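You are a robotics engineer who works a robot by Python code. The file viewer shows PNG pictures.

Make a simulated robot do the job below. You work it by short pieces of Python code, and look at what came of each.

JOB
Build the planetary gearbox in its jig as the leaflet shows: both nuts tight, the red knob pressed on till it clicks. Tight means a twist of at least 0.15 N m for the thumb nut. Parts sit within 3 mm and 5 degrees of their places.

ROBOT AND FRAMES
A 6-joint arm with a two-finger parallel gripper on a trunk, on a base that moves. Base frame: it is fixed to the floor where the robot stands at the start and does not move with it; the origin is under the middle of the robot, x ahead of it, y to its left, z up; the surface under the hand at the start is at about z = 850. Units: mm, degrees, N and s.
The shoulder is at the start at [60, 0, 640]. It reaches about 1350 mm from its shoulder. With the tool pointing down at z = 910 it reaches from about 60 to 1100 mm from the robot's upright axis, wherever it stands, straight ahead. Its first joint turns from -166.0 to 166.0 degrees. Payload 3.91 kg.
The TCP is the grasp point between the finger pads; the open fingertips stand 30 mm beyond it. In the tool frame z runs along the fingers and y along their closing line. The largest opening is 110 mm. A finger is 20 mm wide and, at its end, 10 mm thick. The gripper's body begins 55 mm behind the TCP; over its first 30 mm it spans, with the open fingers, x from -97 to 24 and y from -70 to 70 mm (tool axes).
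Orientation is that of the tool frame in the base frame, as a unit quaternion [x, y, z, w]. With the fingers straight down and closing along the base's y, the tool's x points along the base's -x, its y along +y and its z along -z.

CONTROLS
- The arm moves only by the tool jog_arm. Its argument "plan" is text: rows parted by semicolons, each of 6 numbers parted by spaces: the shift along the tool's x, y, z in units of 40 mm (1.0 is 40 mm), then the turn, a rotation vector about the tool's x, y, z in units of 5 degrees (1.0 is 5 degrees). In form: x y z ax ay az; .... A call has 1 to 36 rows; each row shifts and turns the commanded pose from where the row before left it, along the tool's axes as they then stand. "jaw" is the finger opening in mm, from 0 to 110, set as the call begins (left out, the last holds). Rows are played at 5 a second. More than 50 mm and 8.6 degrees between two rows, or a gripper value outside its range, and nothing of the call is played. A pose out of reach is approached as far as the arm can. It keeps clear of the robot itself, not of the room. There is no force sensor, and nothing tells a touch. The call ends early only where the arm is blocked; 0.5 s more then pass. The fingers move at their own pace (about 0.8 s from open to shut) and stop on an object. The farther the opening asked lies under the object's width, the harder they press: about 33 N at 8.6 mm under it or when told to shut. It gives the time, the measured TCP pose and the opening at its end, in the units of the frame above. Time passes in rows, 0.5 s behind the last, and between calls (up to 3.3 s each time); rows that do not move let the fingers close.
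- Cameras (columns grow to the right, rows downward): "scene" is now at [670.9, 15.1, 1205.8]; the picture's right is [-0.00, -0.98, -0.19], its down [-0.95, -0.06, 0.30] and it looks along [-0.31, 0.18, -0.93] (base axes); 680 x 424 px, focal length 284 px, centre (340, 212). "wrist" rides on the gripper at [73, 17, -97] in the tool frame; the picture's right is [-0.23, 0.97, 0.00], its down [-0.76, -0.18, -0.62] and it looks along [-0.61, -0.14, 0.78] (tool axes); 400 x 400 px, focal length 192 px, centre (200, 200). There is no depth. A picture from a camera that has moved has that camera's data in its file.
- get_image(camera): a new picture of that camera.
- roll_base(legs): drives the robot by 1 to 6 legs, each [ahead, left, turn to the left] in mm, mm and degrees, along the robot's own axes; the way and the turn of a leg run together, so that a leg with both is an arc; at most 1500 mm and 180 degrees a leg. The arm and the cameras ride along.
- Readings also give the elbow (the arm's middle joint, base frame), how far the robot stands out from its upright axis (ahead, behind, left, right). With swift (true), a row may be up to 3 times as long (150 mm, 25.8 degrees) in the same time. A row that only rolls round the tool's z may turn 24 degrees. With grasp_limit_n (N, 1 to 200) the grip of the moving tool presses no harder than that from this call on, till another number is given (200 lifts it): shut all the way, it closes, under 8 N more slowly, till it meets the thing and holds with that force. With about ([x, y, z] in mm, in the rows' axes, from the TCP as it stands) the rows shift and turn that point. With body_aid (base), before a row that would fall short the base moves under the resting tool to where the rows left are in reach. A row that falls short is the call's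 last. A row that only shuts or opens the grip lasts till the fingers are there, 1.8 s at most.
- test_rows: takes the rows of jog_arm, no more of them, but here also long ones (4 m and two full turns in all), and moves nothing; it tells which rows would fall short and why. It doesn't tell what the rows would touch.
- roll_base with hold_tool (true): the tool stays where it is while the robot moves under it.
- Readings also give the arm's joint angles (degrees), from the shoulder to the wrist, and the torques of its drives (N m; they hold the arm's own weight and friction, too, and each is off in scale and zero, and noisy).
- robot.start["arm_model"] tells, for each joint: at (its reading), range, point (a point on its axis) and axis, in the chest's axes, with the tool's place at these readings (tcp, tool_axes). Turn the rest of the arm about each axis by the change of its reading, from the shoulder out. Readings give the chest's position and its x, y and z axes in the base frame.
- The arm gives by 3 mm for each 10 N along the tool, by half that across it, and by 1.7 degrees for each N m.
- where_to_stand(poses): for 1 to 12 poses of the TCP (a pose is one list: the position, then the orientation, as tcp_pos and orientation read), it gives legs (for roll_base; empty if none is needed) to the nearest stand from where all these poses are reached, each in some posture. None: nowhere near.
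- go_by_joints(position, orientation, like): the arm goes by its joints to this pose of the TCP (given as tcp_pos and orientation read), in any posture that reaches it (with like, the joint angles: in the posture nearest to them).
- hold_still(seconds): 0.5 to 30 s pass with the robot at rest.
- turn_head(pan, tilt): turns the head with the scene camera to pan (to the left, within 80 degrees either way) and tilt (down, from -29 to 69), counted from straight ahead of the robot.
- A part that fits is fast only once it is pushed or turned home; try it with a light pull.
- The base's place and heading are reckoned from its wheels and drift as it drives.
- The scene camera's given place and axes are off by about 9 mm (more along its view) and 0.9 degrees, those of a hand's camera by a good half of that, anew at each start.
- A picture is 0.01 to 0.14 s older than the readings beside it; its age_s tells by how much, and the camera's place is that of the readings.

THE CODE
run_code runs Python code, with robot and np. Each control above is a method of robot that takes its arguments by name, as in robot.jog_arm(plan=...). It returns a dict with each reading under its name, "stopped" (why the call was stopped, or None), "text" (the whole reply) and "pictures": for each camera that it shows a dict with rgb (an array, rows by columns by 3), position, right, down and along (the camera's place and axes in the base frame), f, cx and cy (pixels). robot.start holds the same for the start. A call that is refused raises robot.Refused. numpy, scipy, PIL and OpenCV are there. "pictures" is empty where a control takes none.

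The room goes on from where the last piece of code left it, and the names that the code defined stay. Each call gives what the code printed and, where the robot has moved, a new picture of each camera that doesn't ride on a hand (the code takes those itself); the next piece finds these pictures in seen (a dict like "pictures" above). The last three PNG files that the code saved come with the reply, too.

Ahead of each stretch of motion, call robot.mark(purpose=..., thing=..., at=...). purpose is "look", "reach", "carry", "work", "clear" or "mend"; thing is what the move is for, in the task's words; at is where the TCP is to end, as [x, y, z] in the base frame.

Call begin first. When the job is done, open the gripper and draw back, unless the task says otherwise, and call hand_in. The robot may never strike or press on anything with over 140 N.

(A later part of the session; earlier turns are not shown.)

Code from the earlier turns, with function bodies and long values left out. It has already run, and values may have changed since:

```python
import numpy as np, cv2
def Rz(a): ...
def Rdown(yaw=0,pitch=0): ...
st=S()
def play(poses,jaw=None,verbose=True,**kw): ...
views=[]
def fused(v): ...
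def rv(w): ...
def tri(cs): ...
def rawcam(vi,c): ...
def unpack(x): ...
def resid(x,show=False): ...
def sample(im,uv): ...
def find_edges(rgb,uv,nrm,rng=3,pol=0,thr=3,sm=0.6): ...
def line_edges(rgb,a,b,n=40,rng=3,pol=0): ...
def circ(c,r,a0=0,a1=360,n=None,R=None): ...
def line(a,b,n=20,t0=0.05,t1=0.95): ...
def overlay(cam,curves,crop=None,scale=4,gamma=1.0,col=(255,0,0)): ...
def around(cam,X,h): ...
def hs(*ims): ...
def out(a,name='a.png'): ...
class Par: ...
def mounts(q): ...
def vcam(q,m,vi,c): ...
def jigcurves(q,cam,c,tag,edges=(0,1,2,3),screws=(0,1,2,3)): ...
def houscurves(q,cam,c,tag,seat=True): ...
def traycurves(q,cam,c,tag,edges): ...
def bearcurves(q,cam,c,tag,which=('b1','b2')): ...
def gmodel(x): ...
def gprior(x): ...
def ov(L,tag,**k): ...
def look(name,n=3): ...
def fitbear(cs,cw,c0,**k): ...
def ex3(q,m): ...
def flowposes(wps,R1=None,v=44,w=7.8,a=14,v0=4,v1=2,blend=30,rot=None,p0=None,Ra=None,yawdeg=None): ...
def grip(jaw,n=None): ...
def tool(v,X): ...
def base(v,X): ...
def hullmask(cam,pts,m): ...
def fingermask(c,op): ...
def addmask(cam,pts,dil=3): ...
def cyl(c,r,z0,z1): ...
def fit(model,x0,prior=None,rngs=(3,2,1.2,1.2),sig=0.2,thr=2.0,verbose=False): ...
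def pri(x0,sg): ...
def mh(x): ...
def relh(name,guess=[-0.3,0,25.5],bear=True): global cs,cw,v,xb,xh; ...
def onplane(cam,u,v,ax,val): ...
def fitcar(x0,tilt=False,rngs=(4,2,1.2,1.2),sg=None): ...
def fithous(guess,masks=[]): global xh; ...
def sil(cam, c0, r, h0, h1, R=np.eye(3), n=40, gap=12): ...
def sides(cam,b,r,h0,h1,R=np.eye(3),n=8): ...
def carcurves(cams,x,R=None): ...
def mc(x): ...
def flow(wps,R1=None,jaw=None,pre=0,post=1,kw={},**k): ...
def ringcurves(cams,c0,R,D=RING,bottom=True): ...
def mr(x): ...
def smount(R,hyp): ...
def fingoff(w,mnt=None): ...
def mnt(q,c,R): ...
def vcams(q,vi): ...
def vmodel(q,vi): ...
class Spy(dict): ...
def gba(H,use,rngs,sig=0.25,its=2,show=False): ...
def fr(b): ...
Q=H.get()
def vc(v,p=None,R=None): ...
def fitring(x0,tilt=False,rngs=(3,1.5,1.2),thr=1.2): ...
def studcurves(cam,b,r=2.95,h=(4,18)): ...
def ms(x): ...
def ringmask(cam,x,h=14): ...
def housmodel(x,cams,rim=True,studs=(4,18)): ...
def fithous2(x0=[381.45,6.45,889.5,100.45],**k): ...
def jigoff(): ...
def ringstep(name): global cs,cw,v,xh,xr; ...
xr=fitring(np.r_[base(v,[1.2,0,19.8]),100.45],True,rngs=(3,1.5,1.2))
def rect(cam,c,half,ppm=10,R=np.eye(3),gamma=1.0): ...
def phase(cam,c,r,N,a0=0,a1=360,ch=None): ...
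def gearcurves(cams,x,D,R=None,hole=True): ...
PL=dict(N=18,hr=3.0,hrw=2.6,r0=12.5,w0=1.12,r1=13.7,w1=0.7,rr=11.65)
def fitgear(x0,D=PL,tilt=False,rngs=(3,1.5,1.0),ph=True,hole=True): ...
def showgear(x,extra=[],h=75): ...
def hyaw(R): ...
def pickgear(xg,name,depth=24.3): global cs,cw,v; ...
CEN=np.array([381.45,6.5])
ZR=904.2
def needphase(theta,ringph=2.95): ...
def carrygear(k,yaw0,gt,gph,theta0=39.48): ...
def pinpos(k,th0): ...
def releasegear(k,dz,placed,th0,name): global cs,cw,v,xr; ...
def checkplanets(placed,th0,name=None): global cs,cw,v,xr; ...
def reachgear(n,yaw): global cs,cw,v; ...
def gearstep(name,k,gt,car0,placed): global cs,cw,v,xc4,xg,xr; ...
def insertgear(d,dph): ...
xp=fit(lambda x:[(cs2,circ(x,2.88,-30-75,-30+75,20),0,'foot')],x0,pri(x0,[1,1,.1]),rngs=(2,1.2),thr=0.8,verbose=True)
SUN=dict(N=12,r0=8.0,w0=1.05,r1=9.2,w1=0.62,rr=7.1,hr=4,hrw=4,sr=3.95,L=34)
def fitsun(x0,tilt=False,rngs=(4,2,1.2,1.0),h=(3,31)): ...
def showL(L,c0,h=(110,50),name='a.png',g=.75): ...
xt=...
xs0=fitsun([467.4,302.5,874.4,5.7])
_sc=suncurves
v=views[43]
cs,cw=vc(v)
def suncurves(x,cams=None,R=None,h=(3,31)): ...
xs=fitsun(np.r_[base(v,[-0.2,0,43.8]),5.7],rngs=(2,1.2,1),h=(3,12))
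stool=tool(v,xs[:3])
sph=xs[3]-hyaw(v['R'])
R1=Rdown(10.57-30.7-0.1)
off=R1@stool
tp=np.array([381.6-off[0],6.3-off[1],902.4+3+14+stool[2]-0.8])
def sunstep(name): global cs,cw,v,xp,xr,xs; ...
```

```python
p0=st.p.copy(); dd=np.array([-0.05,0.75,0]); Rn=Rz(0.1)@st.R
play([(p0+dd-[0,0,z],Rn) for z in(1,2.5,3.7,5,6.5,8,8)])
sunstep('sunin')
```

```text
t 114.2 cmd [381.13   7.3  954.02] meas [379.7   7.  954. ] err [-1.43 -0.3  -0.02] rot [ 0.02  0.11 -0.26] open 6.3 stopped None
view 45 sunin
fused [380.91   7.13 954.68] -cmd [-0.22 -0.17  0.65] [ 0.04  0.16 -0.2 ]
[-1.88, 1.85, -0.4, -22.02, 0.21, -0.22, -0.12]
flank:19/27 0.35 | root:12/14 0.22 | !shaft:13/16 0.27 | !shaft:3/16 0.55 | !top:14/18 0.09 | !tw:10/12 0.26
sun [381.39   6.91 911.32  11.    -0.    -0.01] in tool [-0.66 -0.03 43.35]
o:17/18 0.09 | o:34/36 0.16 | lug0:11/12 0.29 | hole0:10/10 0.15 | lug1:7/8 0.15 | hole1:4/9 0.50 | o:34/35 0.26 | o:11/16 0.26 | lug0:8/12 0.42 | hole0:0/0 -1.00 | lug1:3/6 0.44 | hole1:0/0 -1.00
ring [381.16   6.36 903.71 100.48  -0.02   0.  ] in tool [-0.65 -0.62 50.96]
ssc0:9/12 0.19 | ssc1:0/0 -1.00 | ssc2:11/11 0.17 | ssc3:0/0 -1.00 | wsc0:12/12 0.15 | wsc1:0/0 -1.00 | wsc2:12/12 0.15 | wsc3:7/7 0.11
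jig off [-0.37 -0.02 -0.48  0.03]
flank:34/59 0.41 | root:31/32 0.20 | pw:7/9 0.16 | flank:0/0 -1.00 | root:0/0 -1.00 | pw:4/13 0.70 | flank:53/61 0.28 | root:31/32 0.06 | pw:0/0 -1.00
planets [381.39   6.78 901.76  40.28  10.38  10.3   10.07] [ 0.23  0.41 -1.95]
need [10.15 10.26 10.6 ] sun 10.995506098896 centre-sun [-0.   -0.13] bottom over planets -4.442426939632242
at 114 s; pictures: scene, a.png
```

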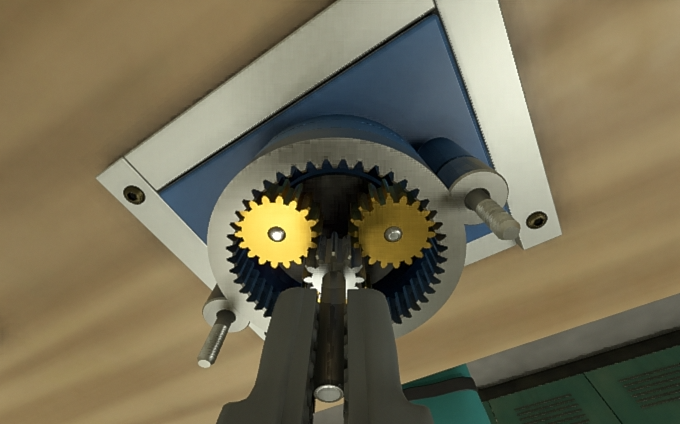

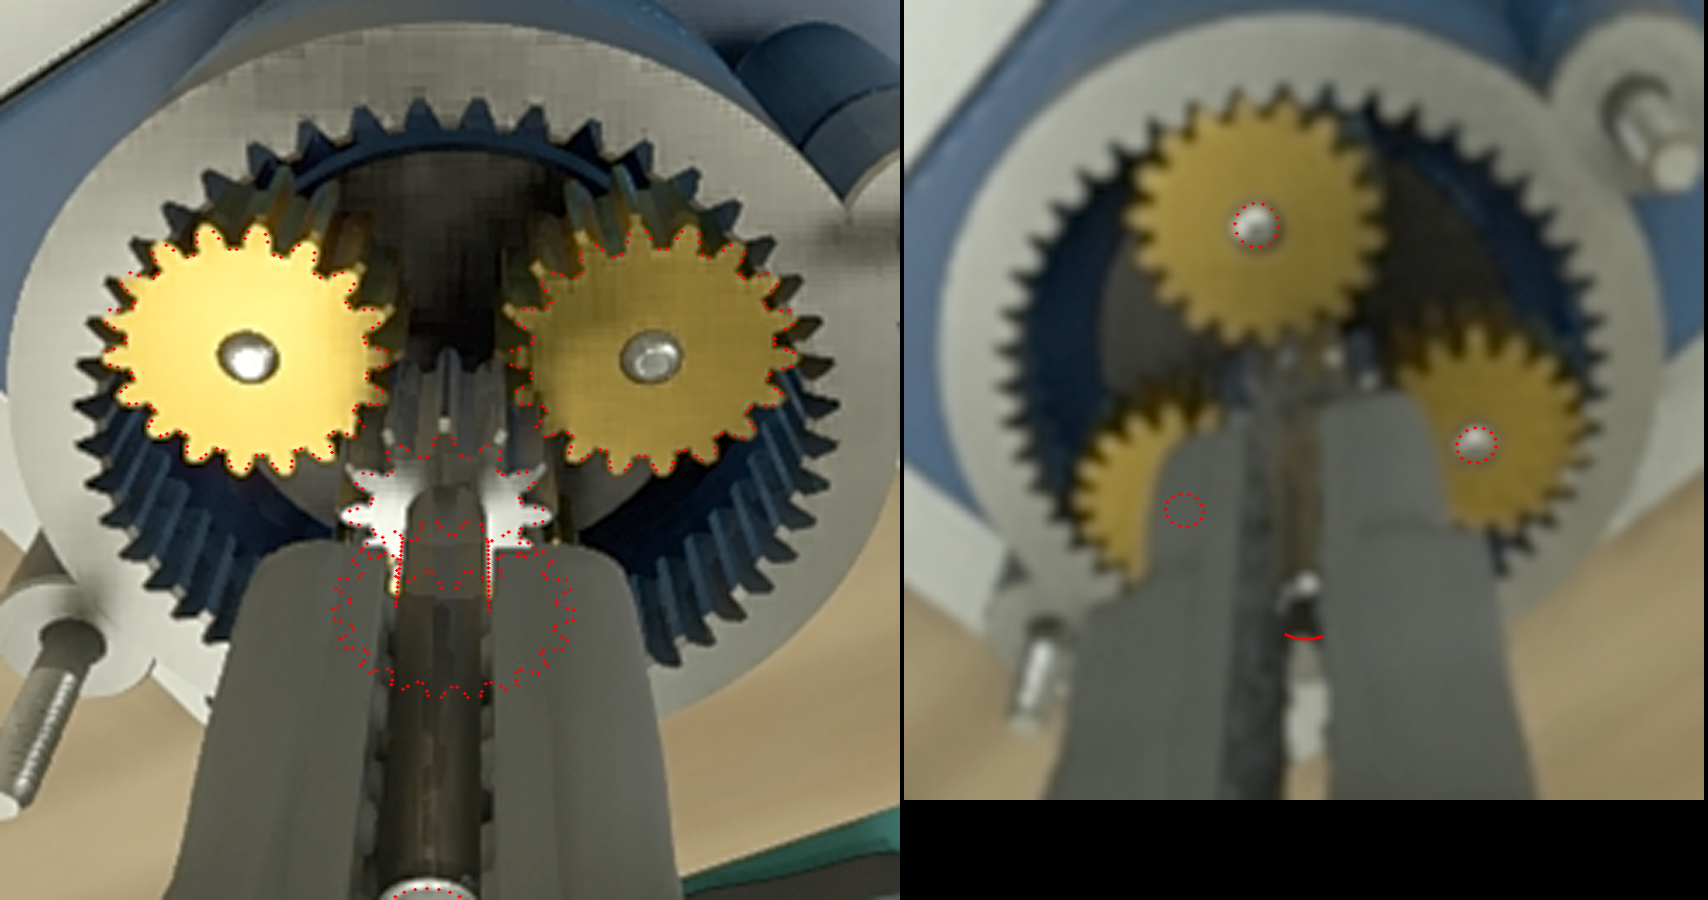

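```python
flow([st.p+[0,-0.1,-10.6]],v=4,a=3,v0=3,v1=1.5)
sunstep('sundown')
```

```text
t 115.3 cmd [381.13   7.2  943.42] meas [380.6   7.1 944.9] err [-0.53 -0.1   1.48] rot [ 0.05 -0.36  0.21] open 6.3 stopped None
view 46 sundown
fused [380.83   7.34 945.19] -cmd [-0.3   0.14  1.77] [ 0.02 -0.15  0.28]
[-1.49, 3.36, 0.06, -18.56, 0.09, 0.01, 0.01]
flank:19/24 0.18 | root:10/13 0.26 | !shaft:7/16 0.58 | !shaft:11/11 0.16 | !top:12/18 0.31 | !tw:12/12 0.12
sun [381.53   7.23 901.86   9.77  -0.01  -0.02] in tool [-0.59  0.08 43.33]
o:17/17 0.08 | o:32/36 0.20 | lug0:11/12 0.21 | hole0:10/10 0.16 | lug1:8/9 0.21 | hole1:6/9 0.43 | o:35/35 0.19 | o:14/15 0.30 | lug0:4/11 0.70 | hole0:1/1 0.40 | lug1:4/6 0.23 | hole1:0/0 -1.00
ring [381.26   6.24 903.69 100.88  -0.02  -0.01] in tool [-0.69 -0.95 41.5 ]
ssc0:9/12 0.16 | ssc1:0/0 -1.00 | ssc2:10/10 0.19 | ssc3:0/0 -1.00 | wsc0:12/12 0.08 | wsc1:0/0 -1.00 | wsc2:12/12 0.18 | wsc3:6/6 0.19
jig off [-0.11 -0.07 -0.47  0.41]
flank:34/54 0.34 | root:30/30 0.08 | pw:0/0 -1.00 | flank:0/0 -1.00 | root:0/0 -1.00 | pw:7/14 0.47 | flank:48/55 0.20 | root:28/30 0.09 | pw:0/0 -1.00
planets [381.46   6.62 901.81  40.96  10.41  10.3   10.46] [ 0.2   0.39 -1.88]
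need [11.78 11.94 11.7 ] sun 9.768012212921194 centre-sun [-0.06 -0.61] bottom over planets -13.946738876016411
at 115 s; pictures: scene, a.png
```

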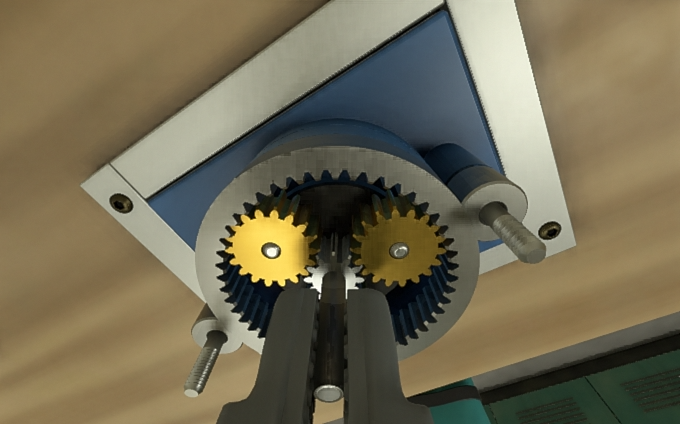

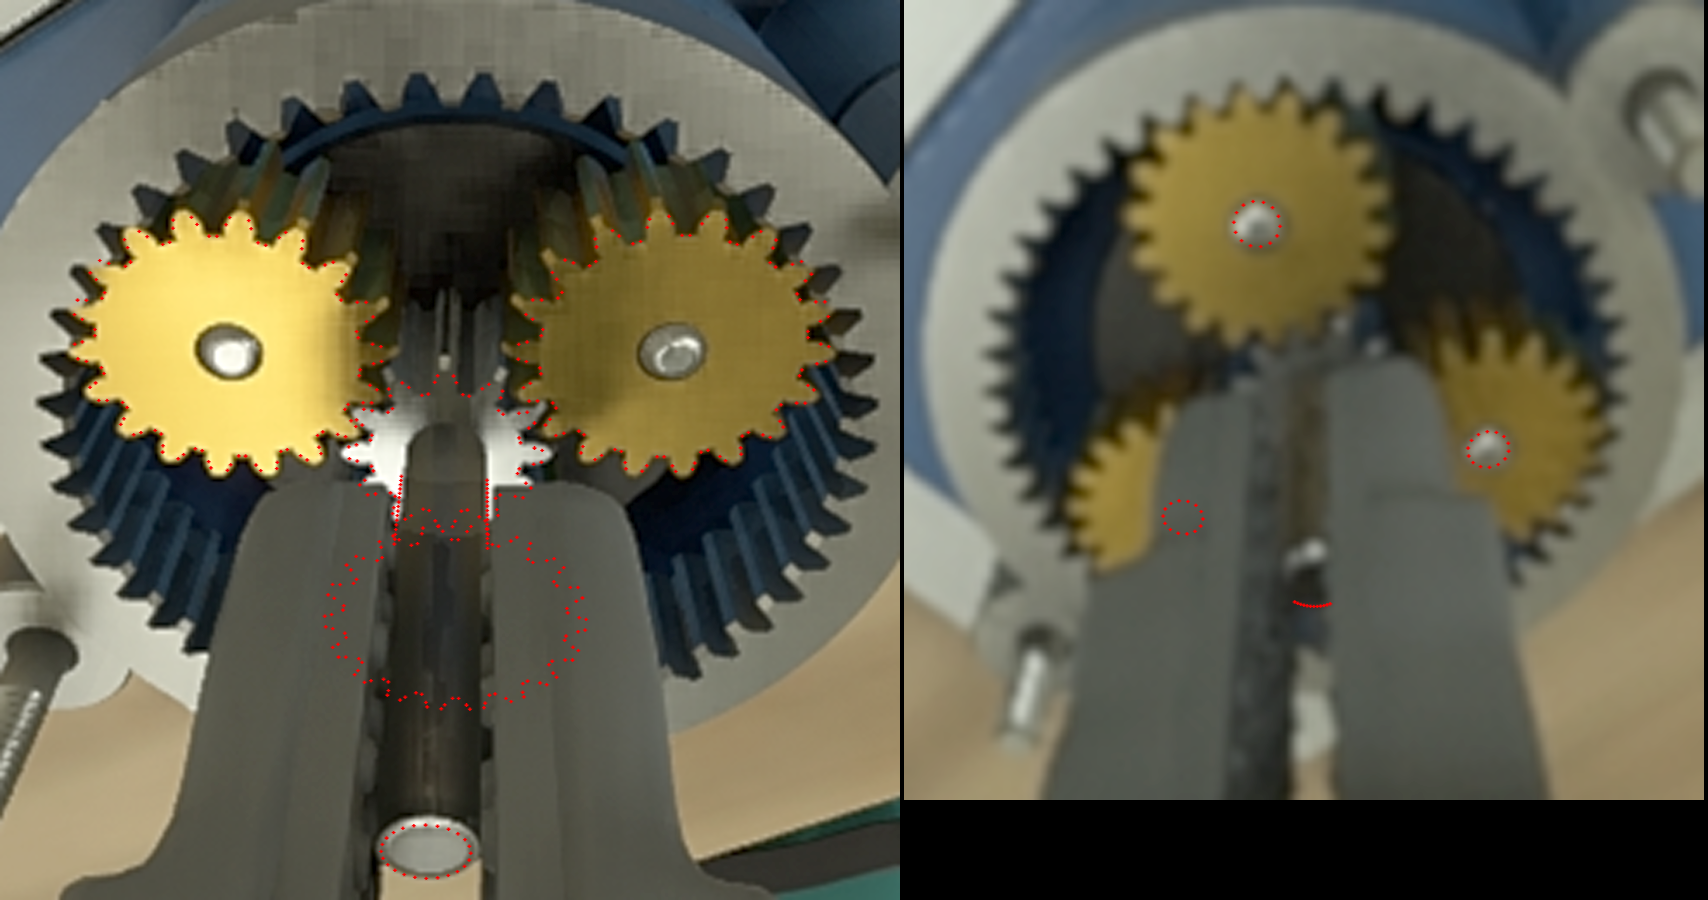

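```python
robot.mark(purpose='clear',thing='sun gear',at=(st.p+[0,0,38]).tolist())
flow([st.p+[0,0,38]],jaw=24,pre=2,post=1,v=22,a=10,v0=3,v1=6)
v,cs,cw=look('sunrel')
xr=fitring(np.r_[CEN,ZR,100.5],False,rngs=(5,3,1.5,1.2)); jo=jigoff()
xt=fit(lambda x:[(cs,circ(x[:3],2.71,n=24),0,'!t'),(cw,circ(x[:3]-[0,0,1],3.8,-20-80,-20+80,12),0,'!tw')],xr[:3]+[0,0.5,34],pri(xr[:3]+[0,0.5,34],[2,2,1]),rngs=(4,2,1.2),verbose=True); print('shaft top - ring',xt-xr[:3],'map',xt-jo[:3])
xs=fitsun(np.r_[xr[:3]+[0,0.4,-1.9],10.4],tilt=True,rngs=(3,2,1.2,1)); print(xs[:3]-xr[:3])
showL(fitsun.L,xs[:3]+[0,0,10],h=(130,60))
```

```text
t 117.2 cmd [381.13   7.2  981.42] meas [380.6   7.  982.6] err [-0.53 -0.2   1.18] rot [ 0.07 -0.25  0.21] open 24.5 stopped None
view 47 sunrel
fused [381.21   7.44 982.39] -cmd [0.08 0.24 0.96] [ 0.07 -0.13  0.27]
o:28/29 0.12 | o:35/35 0.11 | lug0:11/12 0.27 | hole0:14/15 0.17 | lug1:14/15 0.10 | hole1:13/16 0.28 | o:36/36 0.25 | o:18/18 0.11 | lug0:14/16 0.36 | hole0:4/12 0.54 | lug1:4/5 0.32 | hole1:0/0 -1.00
ring [381.57   6.97 904.44 100.46  -0.01   0.01] in tool [-0.35 -0.46 77.95]
ssc0:12/12 0.11 | ssc1:4/4 0.12 | ssc2:11/12 0.08 | ssc3:0/0 -1.00 | wsc0:12/12 0.13 | wsc1:1/1 0.50 | wsc2:11/12 0.20 | wsc3:11/11 0.10
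jig off [ 0.16  0.62  0.24 -0.01]
!t:16/23 0.27 | !tw:11/11 0.28
shaft top - ring [ 0.68  0.64 34.24] map [382.08   6.99 938.43]
flank:26/36 0.36 | root:16/16 0.16 | !shaft:12/14 0.26 | !shaft:16/16 0.18 | !top:18/21 0.20 | !tw:12/12 0.14
sun [381.86   7.65 902.62  10.94   0.2    0.34] in tool [-0.4   0.28 79.77]
[ 0.29  0.68 -1.82]
at 117 s; pictures: scene, a.png
```

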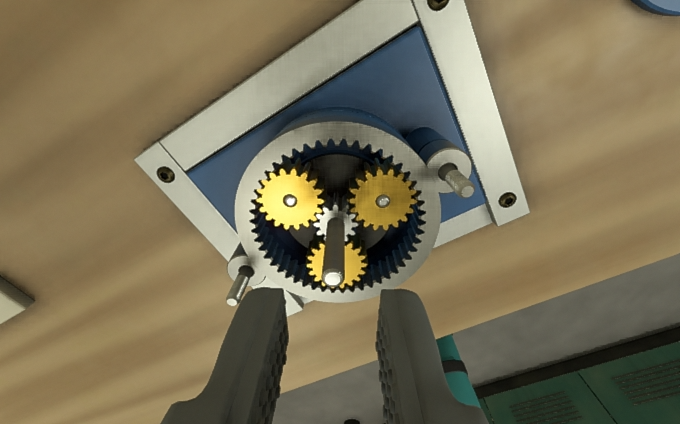

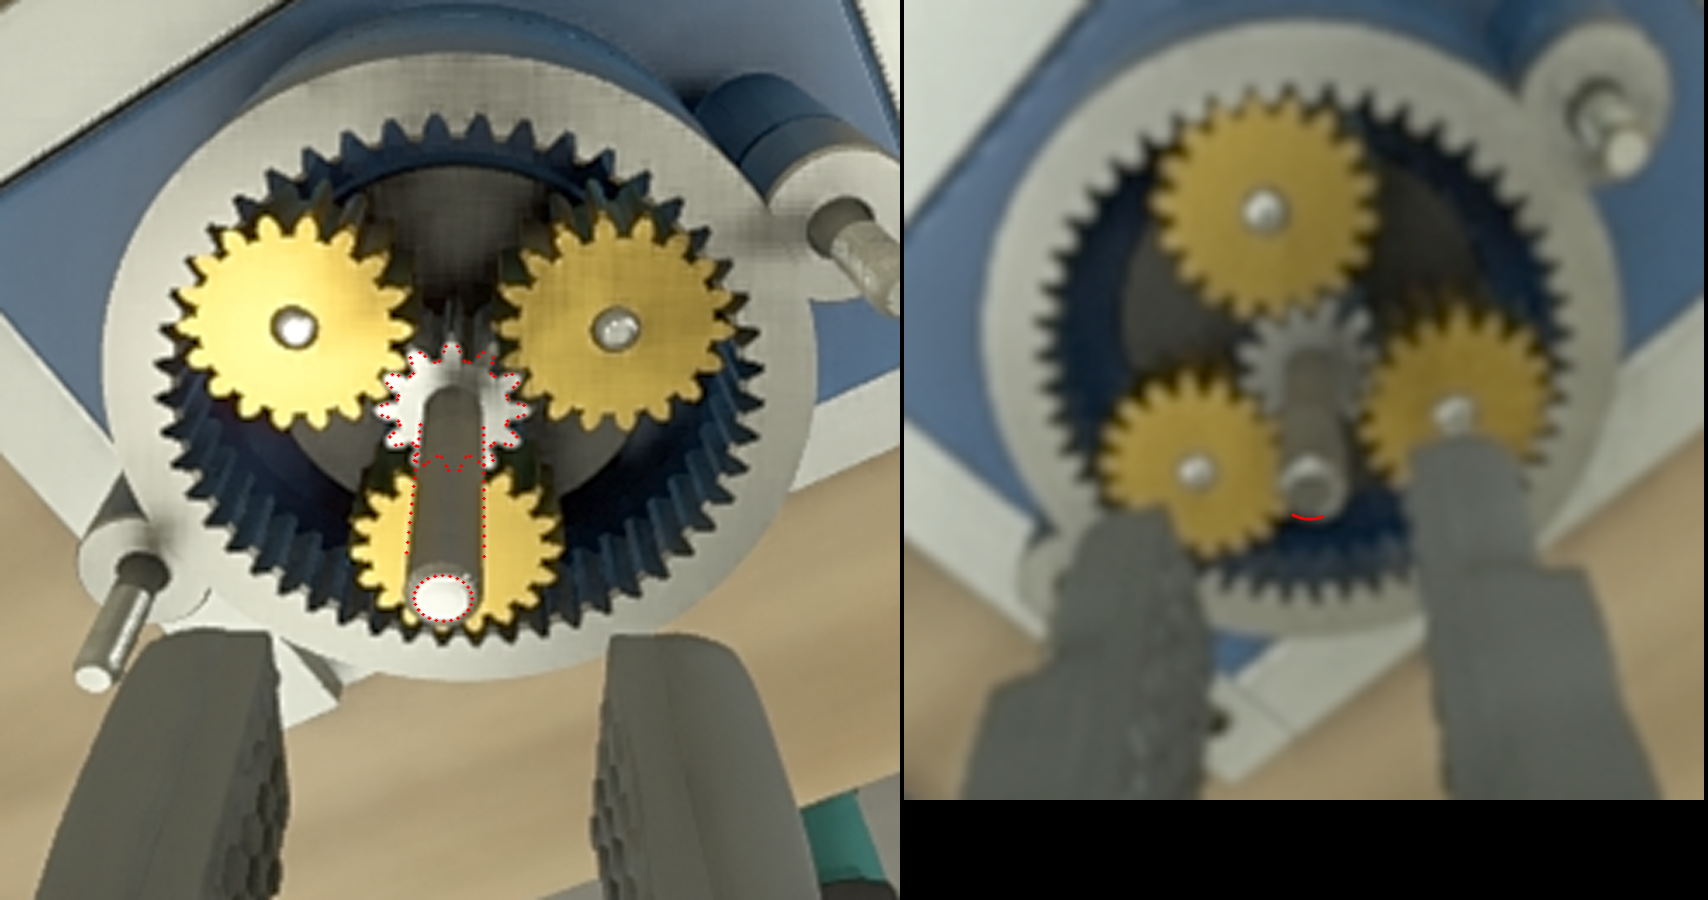

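```python
tp=np.array([448.7,-180.2,915.])
robot.mark(purpose='reach',thing='cover',at=[448.7,-180.2,887])
flow([[st.p[0]+3,st.p[1]-10,988],[tp[0],tp[1],980],tp],Rdown(-45),jaw=44,blend=[8,50],v0=6)
v,cs,cw=look('cover')
COV=dict(r=42.9,L=49.8,lr=8.9,hr=3.6,bh=10,bo=15.4,bi=11.7)
def covcurves(x,R=None):
    R=Rz(x[3]) if R is None else R; c0=np.array(x[:3]); L=ringcurves((cs,cw),c0,R,COV)
    for cam in(cs,cw): L+=[(cam,circ(c0+R[:,2]*COV['bh'],COV[k],n=36,R=R),0,k) for k in('bo','bi')]
    return L
def mc(x):
    COV.update(r=x[4],L=x[5],lr=x[6],hr=x[7],bh=x[8],bo=x[9],bi=x[10]); return covcurves(x)
x0=[448.7,-180.2,855.8,42.3,42.9,49.8,8.9,3.6,10,15.4,11.7]
xv=fit(mc,x0,pri(x0,[3,3,3,2]+[.5]*7),rngs=(4,2,1.2,1.2),verbose=True,thr=1.2); L=mc(xv); print(xv,tool(v,xv[:3]))
showL(L,xv[:3],h=(190,90))
```

```text
t 119.6 cmd [ 448.7 -180.2  915. ] meas [ 449.3 -180.2  916.8] err [0.6 0.  1.8] rot [-0.06  0.15 -0.03] open 44.4 stopped None
view 48 cover
fused [ 449.17 -180.08  916.12] -cmd [0.47 0.12 1.12] [ 0.05  0.22 -0.06]
o:27/27 0.16 | o:32/35 0.17 | lug0:15/15 0.10 | hole0:14/15 0.10 | lug1:15/16 0.11 | hole1:13/16 0.17 | o:20/34 0.37 | o:17/17 0.12 | lug0:12/16 0.19 | hole0:12/16 0.32 | lug1:10/13 0.18 | hole1:16/16 0.32 | bo:27/28 0.15 | bi:15/24 0.26 | bo:25/36 0.27 | bi:32/36 0.19
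[ 449.19 -179.94  855.87   42.36   43.81   49.96    9.41    3.21   10.2    15.95   11.52] [-0.11  0.23 60.24]
at 120 s; pictures: scene, a.png
```

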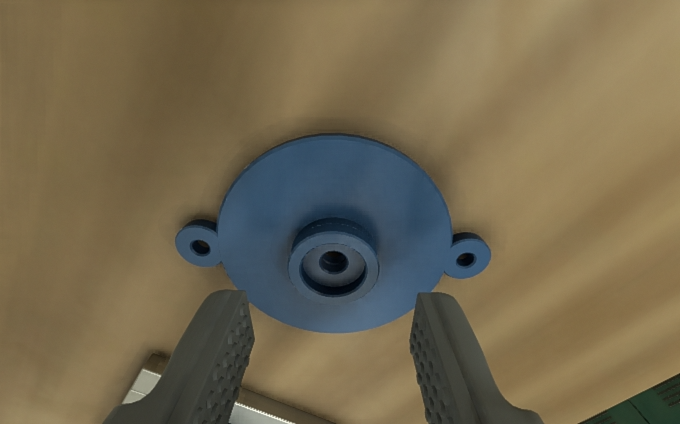

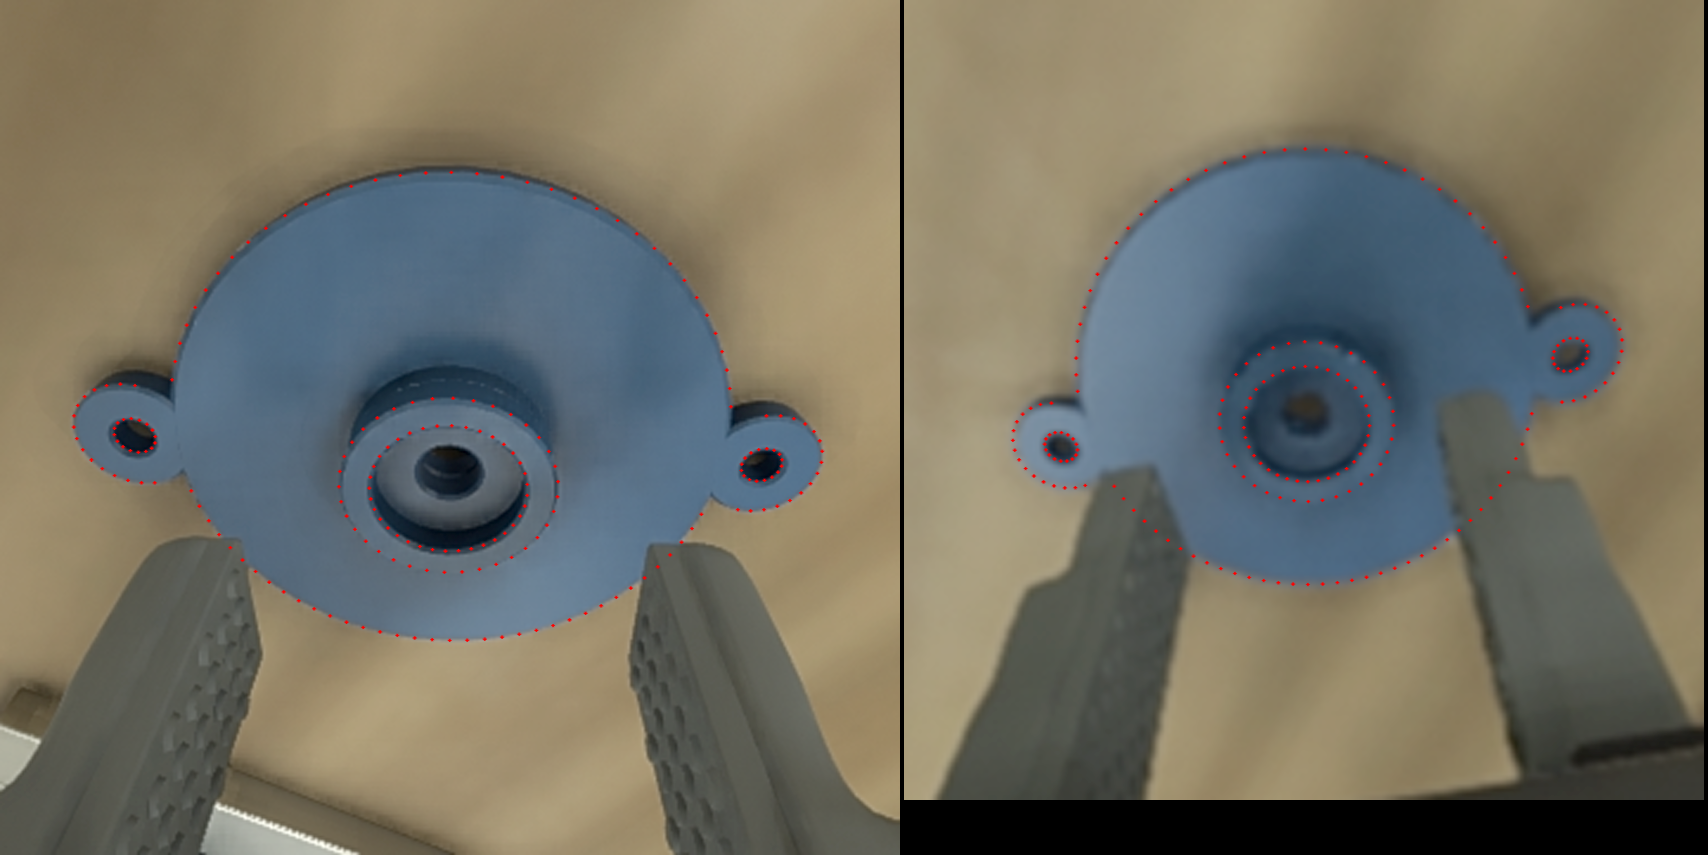

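```python
def fitcov(x0,tilt=True,rngs=(3,2,1.2,1.2)):
    x0=np.r_[x0[:4],0,0]; mk=lambda x:covcurves(x,rv([x[4],x[5],0])@Rz(x[3]))
    x=fit(mk,x0,pri(x0,[5,5,5,3]+[2 if tilt else .02]*2),rngs=rngs,verbose=True,thr=1.2); fitcov.L=mk(x); print('cover',x,'in tool',tool(v,x[:3])); return x
tp=st.p+(xv[:3]-v['p'])+[0,0,32.3]
robot.mark(purpose='reach',thing='cover',at=tp.tolist())
flow([tp],v=12,a=6,post=1)
grip(0,200)
v,cs,cw=look('covheld')
xv=fitcov(np.r_[base(v,[0,0,32.3]),42.36],rngs=(5,3,1.5,1.2)); showL(fitcov.L,xv[:3],h=(230,90))
vt=tool(v,xv[:3]); vph=xv[3]-hyaw(v['R']); print(vt,vph)
```

```text
t 120.8 cmd [ 448.71 -180.06  887.06] meas [ 450.2 -180.7  888.4] err [ 1.49 -0.64  1.34] rot [-0.02  0.26 -0.03] open 44.4 stopped None
t 121.3 cmd [ 448.71 -180.06  887.06] meas [ 450.  -180.5  888.4] err [ 1.29 -0.44  1.34] rot [-0.12  0.3  -0.03] open 31.7 stopped None
view 49 covheld
fused [ 449.59 -180.28  887.93] -cmd [ 0.88 -0.22  0.87] [-0.    0.29  0.  ]
o:13/17 0.23 | o:32/36 0.23 | lug0:14/15 0.14 | hole0:14/16 0.20 | lug1:14/15 0.22 | hole1:14/16 0.18 | o:18/24 0.22 | o:11/11 0.14 | lug0:15/15 0.10 | hole0:16/16 0.16 | lug1:11/12 0.16 | hole1:15/16 0.33 | bo:22/24 0.17 | bi:7/12 0.49 | bo:12/19 0.44 | bi:18/34 0.40
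cover [ 449.06 -179.84  855.55   42.3     0.21    0.19] in tool [ 0.57  0.06 32.38]
[ 0.57  0.06 32.38] 87.29499093173604
at 121 s; pictures: scene, a.png
```

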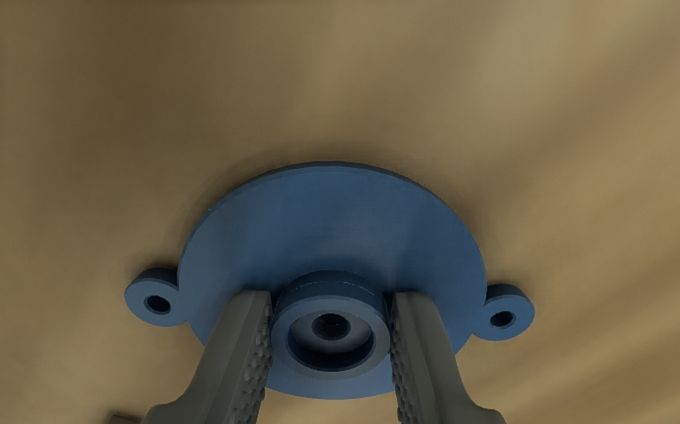

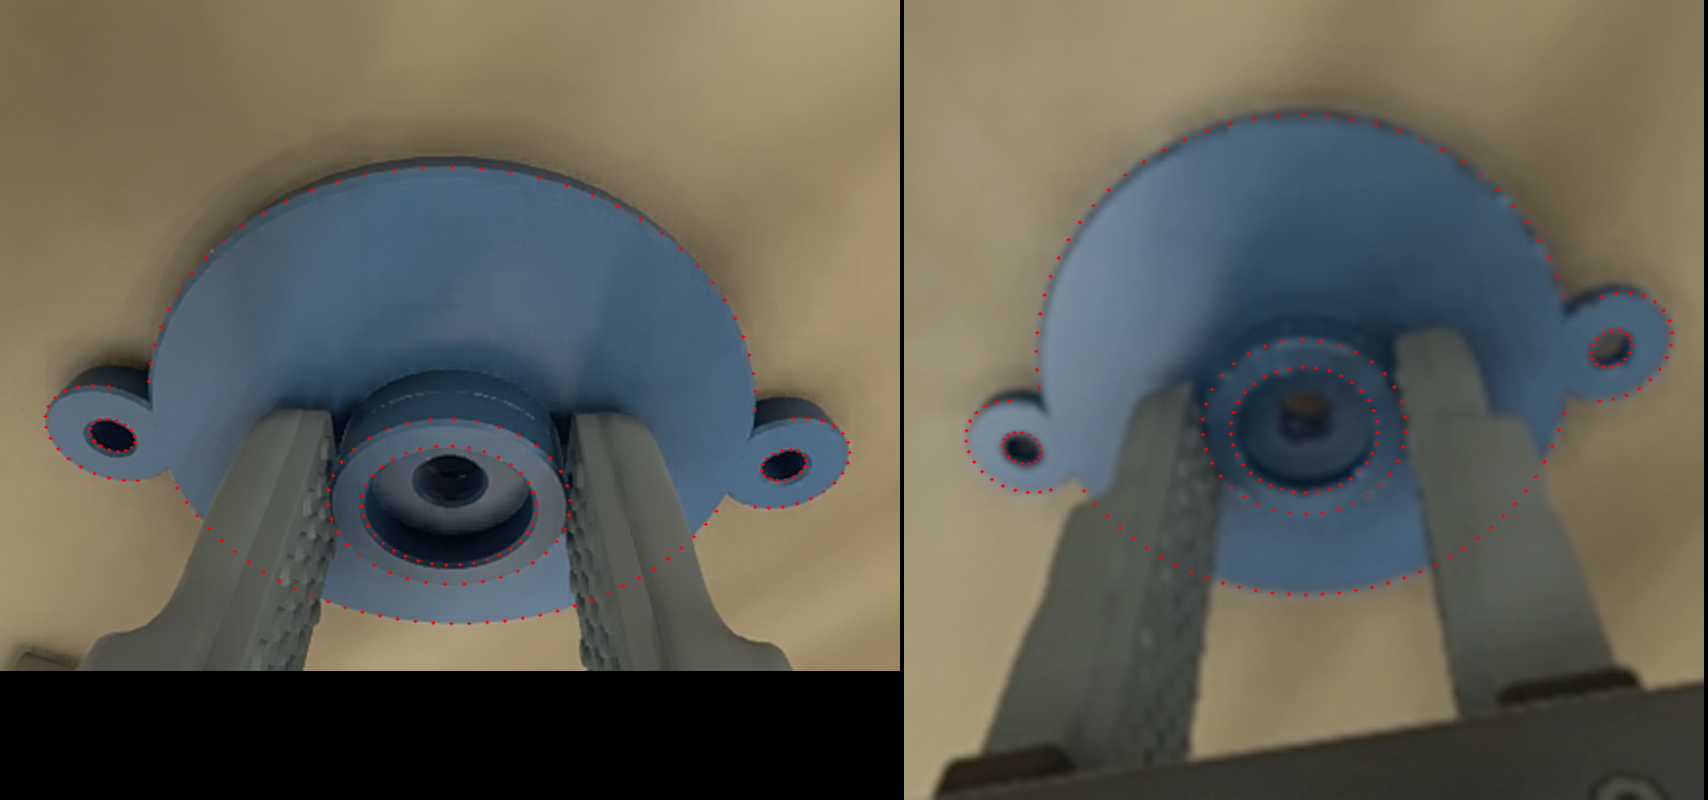

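```python
R1=Rdown(100.45-vph); off=R1@vt
tp=np.array([381.9-off[0],6.7-off[1],979.3])
robot.mark(purpose='carry',thing='cover',at=[tp[0],tp[1],942])
flow([[st.p[0],st.p[1],990],[tp[0],tp[1],995],tp],R1,blend=[60,14],a=9,v0=3,rot=(50,20),post=2)
def covstep(name):
    global v,cs,cw,xv,xr,jo
    v,cs,cw=look(name); print(st.last['joint torques'])
    xv=fitcov(np.r_[base(v,vt),hyaw(v['R'])+vph])
    for c in(cs,cw):
        addmask(c,cyl(xv,44.2,xv[2]+1,xv[2]-5.5),5); addmask(c,cyl(xv,16.2,xv[2]+11,xv[2]),5)
        for k in(1,-1): addmask(c,cyl(xv[:3]+Rz(xv[3])@[k*50,0,0],9.8,xv[2]+1,xv[2]-5.5),5)
    jo=jigoff()
    x0=np.r_[Q['hous'][:2]+jo[:2],ZR+jo[2],100.45+jo[3]]
    def mk(x):
        L=[l for l in ringcurves((cs,cw),x[:3],Rz(x[3])) if not l[3].startswith('hole')]
        for k in(0,1): L+=[(c,cu,0,'st%d'%k) for c in(cs,) for cu in sides(c,x[:3]+Rz(x[3]+180*k)@[49.87,0,0],2.86,1,5)]
        return L
    xr=fit(mk,x0,pri(x0,[.5,.5,.3,.2]),rngs=(2,1.2),verbose=True,thr=1.2)
    print('map centre-cover',x0[:4]-xv[:4],'ring-cover',xr-xv[:4])
    showL(fitcov.L+mk(xr),xv[:3]-[0,0,15],h=(240,95))
covstep('covover')
```

```text
t 124.6 cmd [382.47   6.77 979.3 ] meas [382.2   6.8 978.7] err [-0.27  0.03 -0.6 ] rot [ 0.    0.   -0.06] open 31.7 stopped None
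view 50 covover
fused [382.7    7.12 979.25] -cmd [ 0.23  0.35 -0.05] [-0.    0.07 -0.02]
[-1.86, 1.52, -0.24, -24.02, 0.18, -0.17, -0.08]
o:13/16 0.10 | o:27/30 0.19 | lug0:14/15 0.09 | hole0:13/13 0.15 | lug1:12/15 0.24 | hole1:12/15 0.15 | o:16/26 0.43 | o:11/11 0.12 | lug0:10/14 0.12 | hole0:6/10 0.42 | lug1:8/13 0.49 | hole1:12/13 0.16 | bo:21/23 0.13 | bi:1/7 0.99 | bo:12/19 0.15 | bi:21/34 0.39
cover [382.     7.   946.78 100.4    0.15   0.19] in tool [ 0.67  0.03 32.47]
ssc0:12/12 0.19 | ssc1:10/12 0.08 | ssc2:0/0 -1.00 | ssc3:0/0 -1.00 | wsc0:0/0 -1.00 | wsc1:0/0 -1.00 | wsc2:12/12 0.10 | wsc3:12/12 0.10
jig off [-0.1   0.36 -0.55 -0.03]
o:0/0 -1.00 | o:17/24 0.22 | lug0:0/0 -1.00 | lug1:0/0 -1.00 | o:24/25 0.12 | o:0/0 -1.00 | lug0:7/9 0.06 | lug1:0/0 -1.00 | st0:0/0 -1.00 | st0:0/0 -1.00 | st1:0/0 -1.00 | st1:0/0 -1.00
map centre-cover [ -0.58  -0.14 -43.13   0.03] ring-cover [ -0.65  -0.22 -43.42   0.19]
at 125 s; pictures: scene, a.png
```

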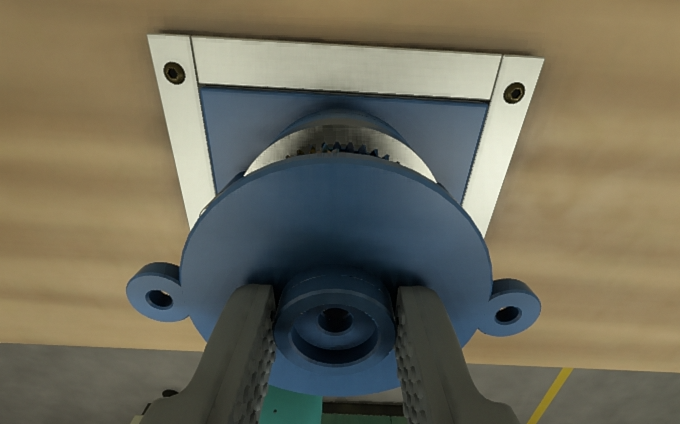

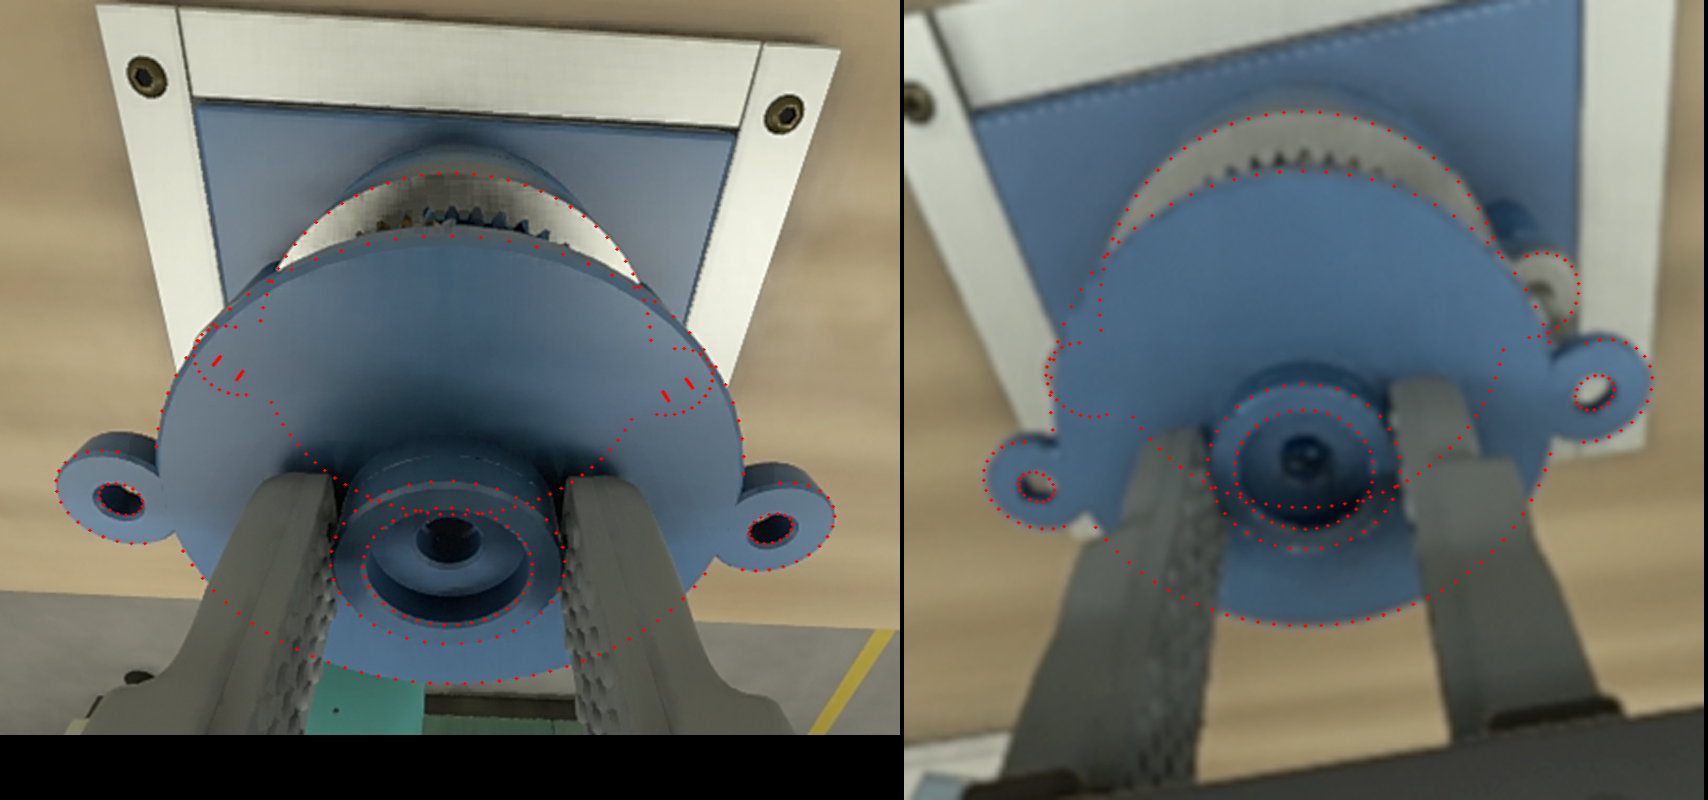

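```python
p0=st.p.copy()
play([(p0+[x_,0.05,-z],st.R) for x_,z in((0,2),(0,4),(0,6),(-.1,9),(-.3,13),(-.45,16),(-.45,17.3),(-.45,17.3))])
covstep('cov2')
```

```text
t 126.5 cmd [382.02   6.82 962.  ] meas [382.3   7.1 963. ] err [0.28 0.28 1.  ] rot [ 0.    0.   -0.06] open 31.7 stopped None
view 51 cov2
fused [382.66   6.82 962.68] -cmd [ 0.64 -0.    0.68] [ 0.    0.06 -0.07]
[-2.85, 2.05, -0.08, -23.96, 0.16, -0.08, -0.17]
o:12/16 0.17 | o:24/28 0.20 | lug0:15/15 0.12 | hole0:13/14 0.20 | lug1:11/15 0.17 | hole1:13/14 0.16 | o:14/23 0.42 | o:11/11 0.18 | lug0:11/13 0.16 | hole0:6/16 0.60 | lug1:6/12 0.51 | hole1:12/15 0.25 | bo:20/22 0.12 | bi:0/8 1.03 | bo:13/21 0.20 | bi:17/34 0.51
cover [381.99   6.69 930.22 100.33   0.19   0.15] in tool [ 0.65  0.02 32.46]
ssc0:11/12 0.17 | ssc1:10/12 0.10 | ssc2:0/0 -1.00 | ssc3:0/0 -1.00 | wsc0:4/4 0.23 | wsc1:0/0 -1.00 | wsc2:12/12 0.09 | wsc3:12/12 0.07
jig off [ 0.27  0.54 -0.23 -0.04]
o:0/0 -1.00 | o:21/21 0.22 | lug0:4/5 0.09 | lug1:1/2 0.66 | o:17/17 0.10 | o:0/0 -1.00 | lug0:5/6 0.30 | lug1:2/3 0.46 | st0:0/0 -1.00 | st0:0/0 -1.00 | st1:0/0 -1.00 | st1:0/0 -1.00
map centre-cover [ -0.2    0.35 -26.25   0.08] ring-cover [ -0.23   0.22 -26.63   0.19]
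at 126 s; pictures: scene, a.png
```

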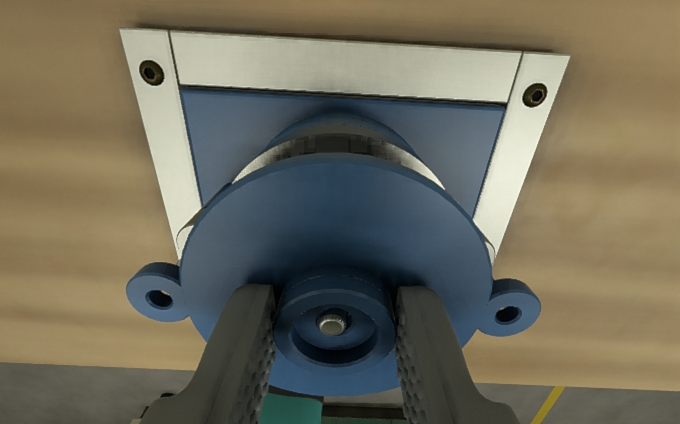

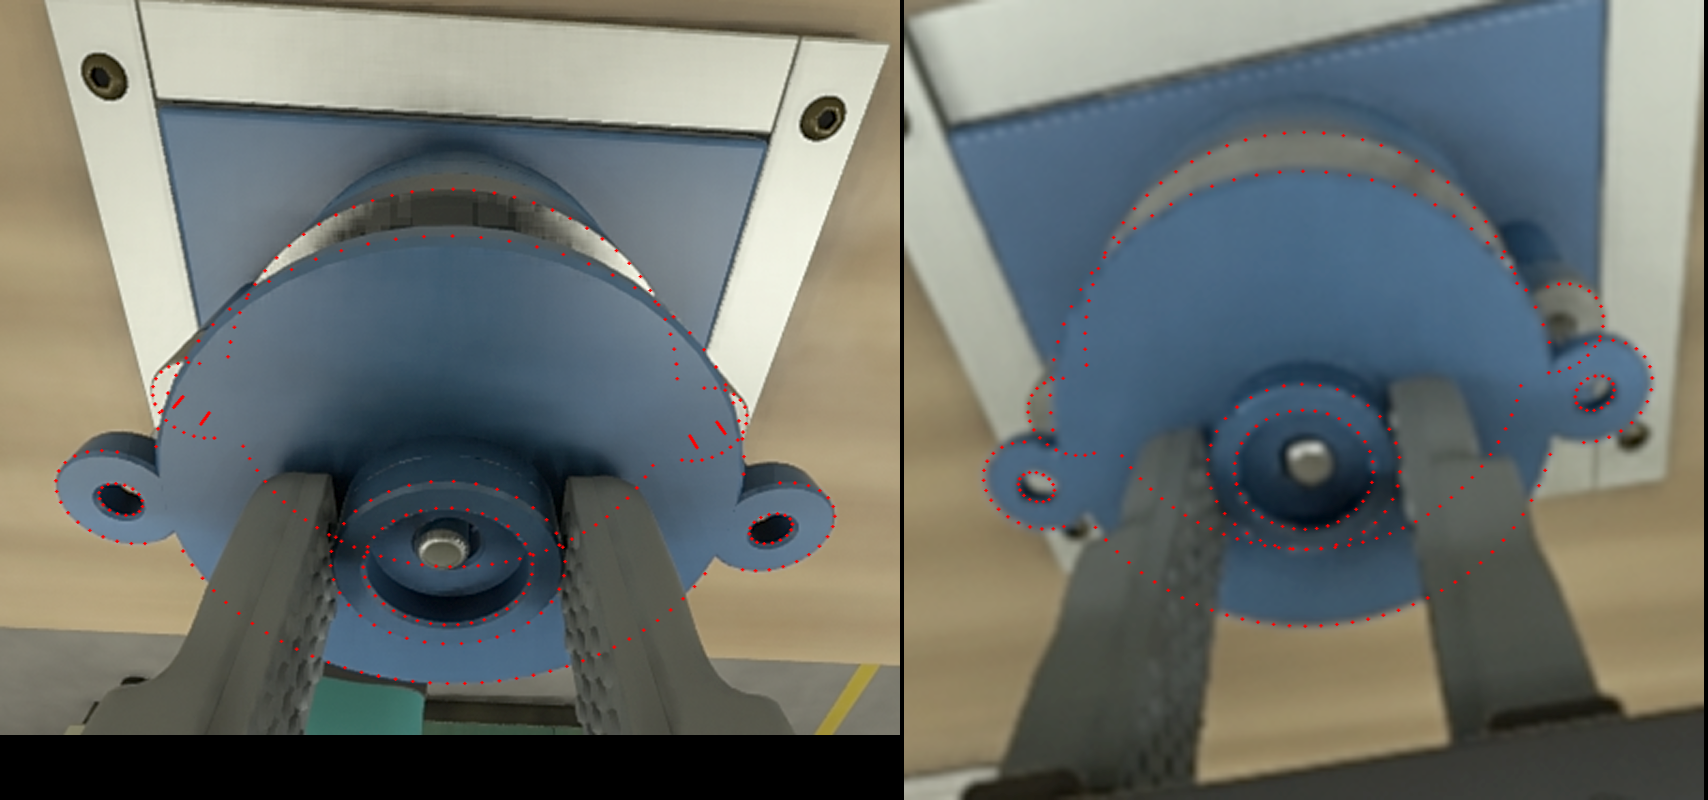

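```python
p0=st.p.copy(); Rn=Rz(0.12)@st.R
play([(p0+[-0.2,0.25,-z],Rn) for z in(0.8,2,3.5,5.5,7.5,7.5)])
covstep('cov3')
```

```text
t 127.8 cmd [381.82   7.07 954.5 ] meas [382.    6.3 954.1] err [ 0.18 -0.77 -0.4 ] rot [ 0.    0.   -0.18] open 31.7 stopped None
view 52 cov3
fused [382.22   6.3  954.32] -cmd [ 0.4  -0.77 -0.18] [-0.03  0.08 -0.15]
[-2.68, 1.32, 0.03, -23.97, 0.24, -0.19, -0.2]
o:13/16 0.21 | o:25/29 0.23 | lug0:15/16 0.11 | hole0:11/11 0.26 | lug1:15/16 0.14 | hole1:9/13 0.12 | o:14/26 0.38 | o:11/11 0.21 | lug0:12/15 0.25 | hole0:0/3 1.09 | lug1:8/13 0.46 | hole1:0/5 0.98 | bo:21/24 0.11 | bi:0/4 1.02 | bo:13/20 0.23 | bi:19/35 0.48
cover [381.51   6.17 921.86 100.38   0.09   0.25] in tool [ 0.67  0.04 32.46]
ssc0:12/12 0.14 | ssc1:12/12 0.19 | ssc2:0/0 -1.00 | ssc3:0/0 -1.00 | wsc0:9/9 0.16 | wsc1:0/0 -1.00 | wsc2:12/12 0.09 | wsc3:12/12 0.08
jig off [-0.03 -0.32 -1.3   0.01]
o:0/0 -1.00 | o:18/20 0.28 | lug0:6/6 0.04 | lug1:6/6 0.09 | o:13/13 0.07 | o:0/0 -1.00 | lug0:1/3 0.74 | lug1:1/2 0.47 | st0:0/0 -1.00 | st0:0/0 -1.00 | st1:0/0 -1.00 | st1:0/0 -1.00
map centre-cover [ -0.03   0.02 -18.96   0.08] ring-cover [ -0.12  -0.14 -19.17   0.03]
at 128 s; pictures: scene, a.png
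```

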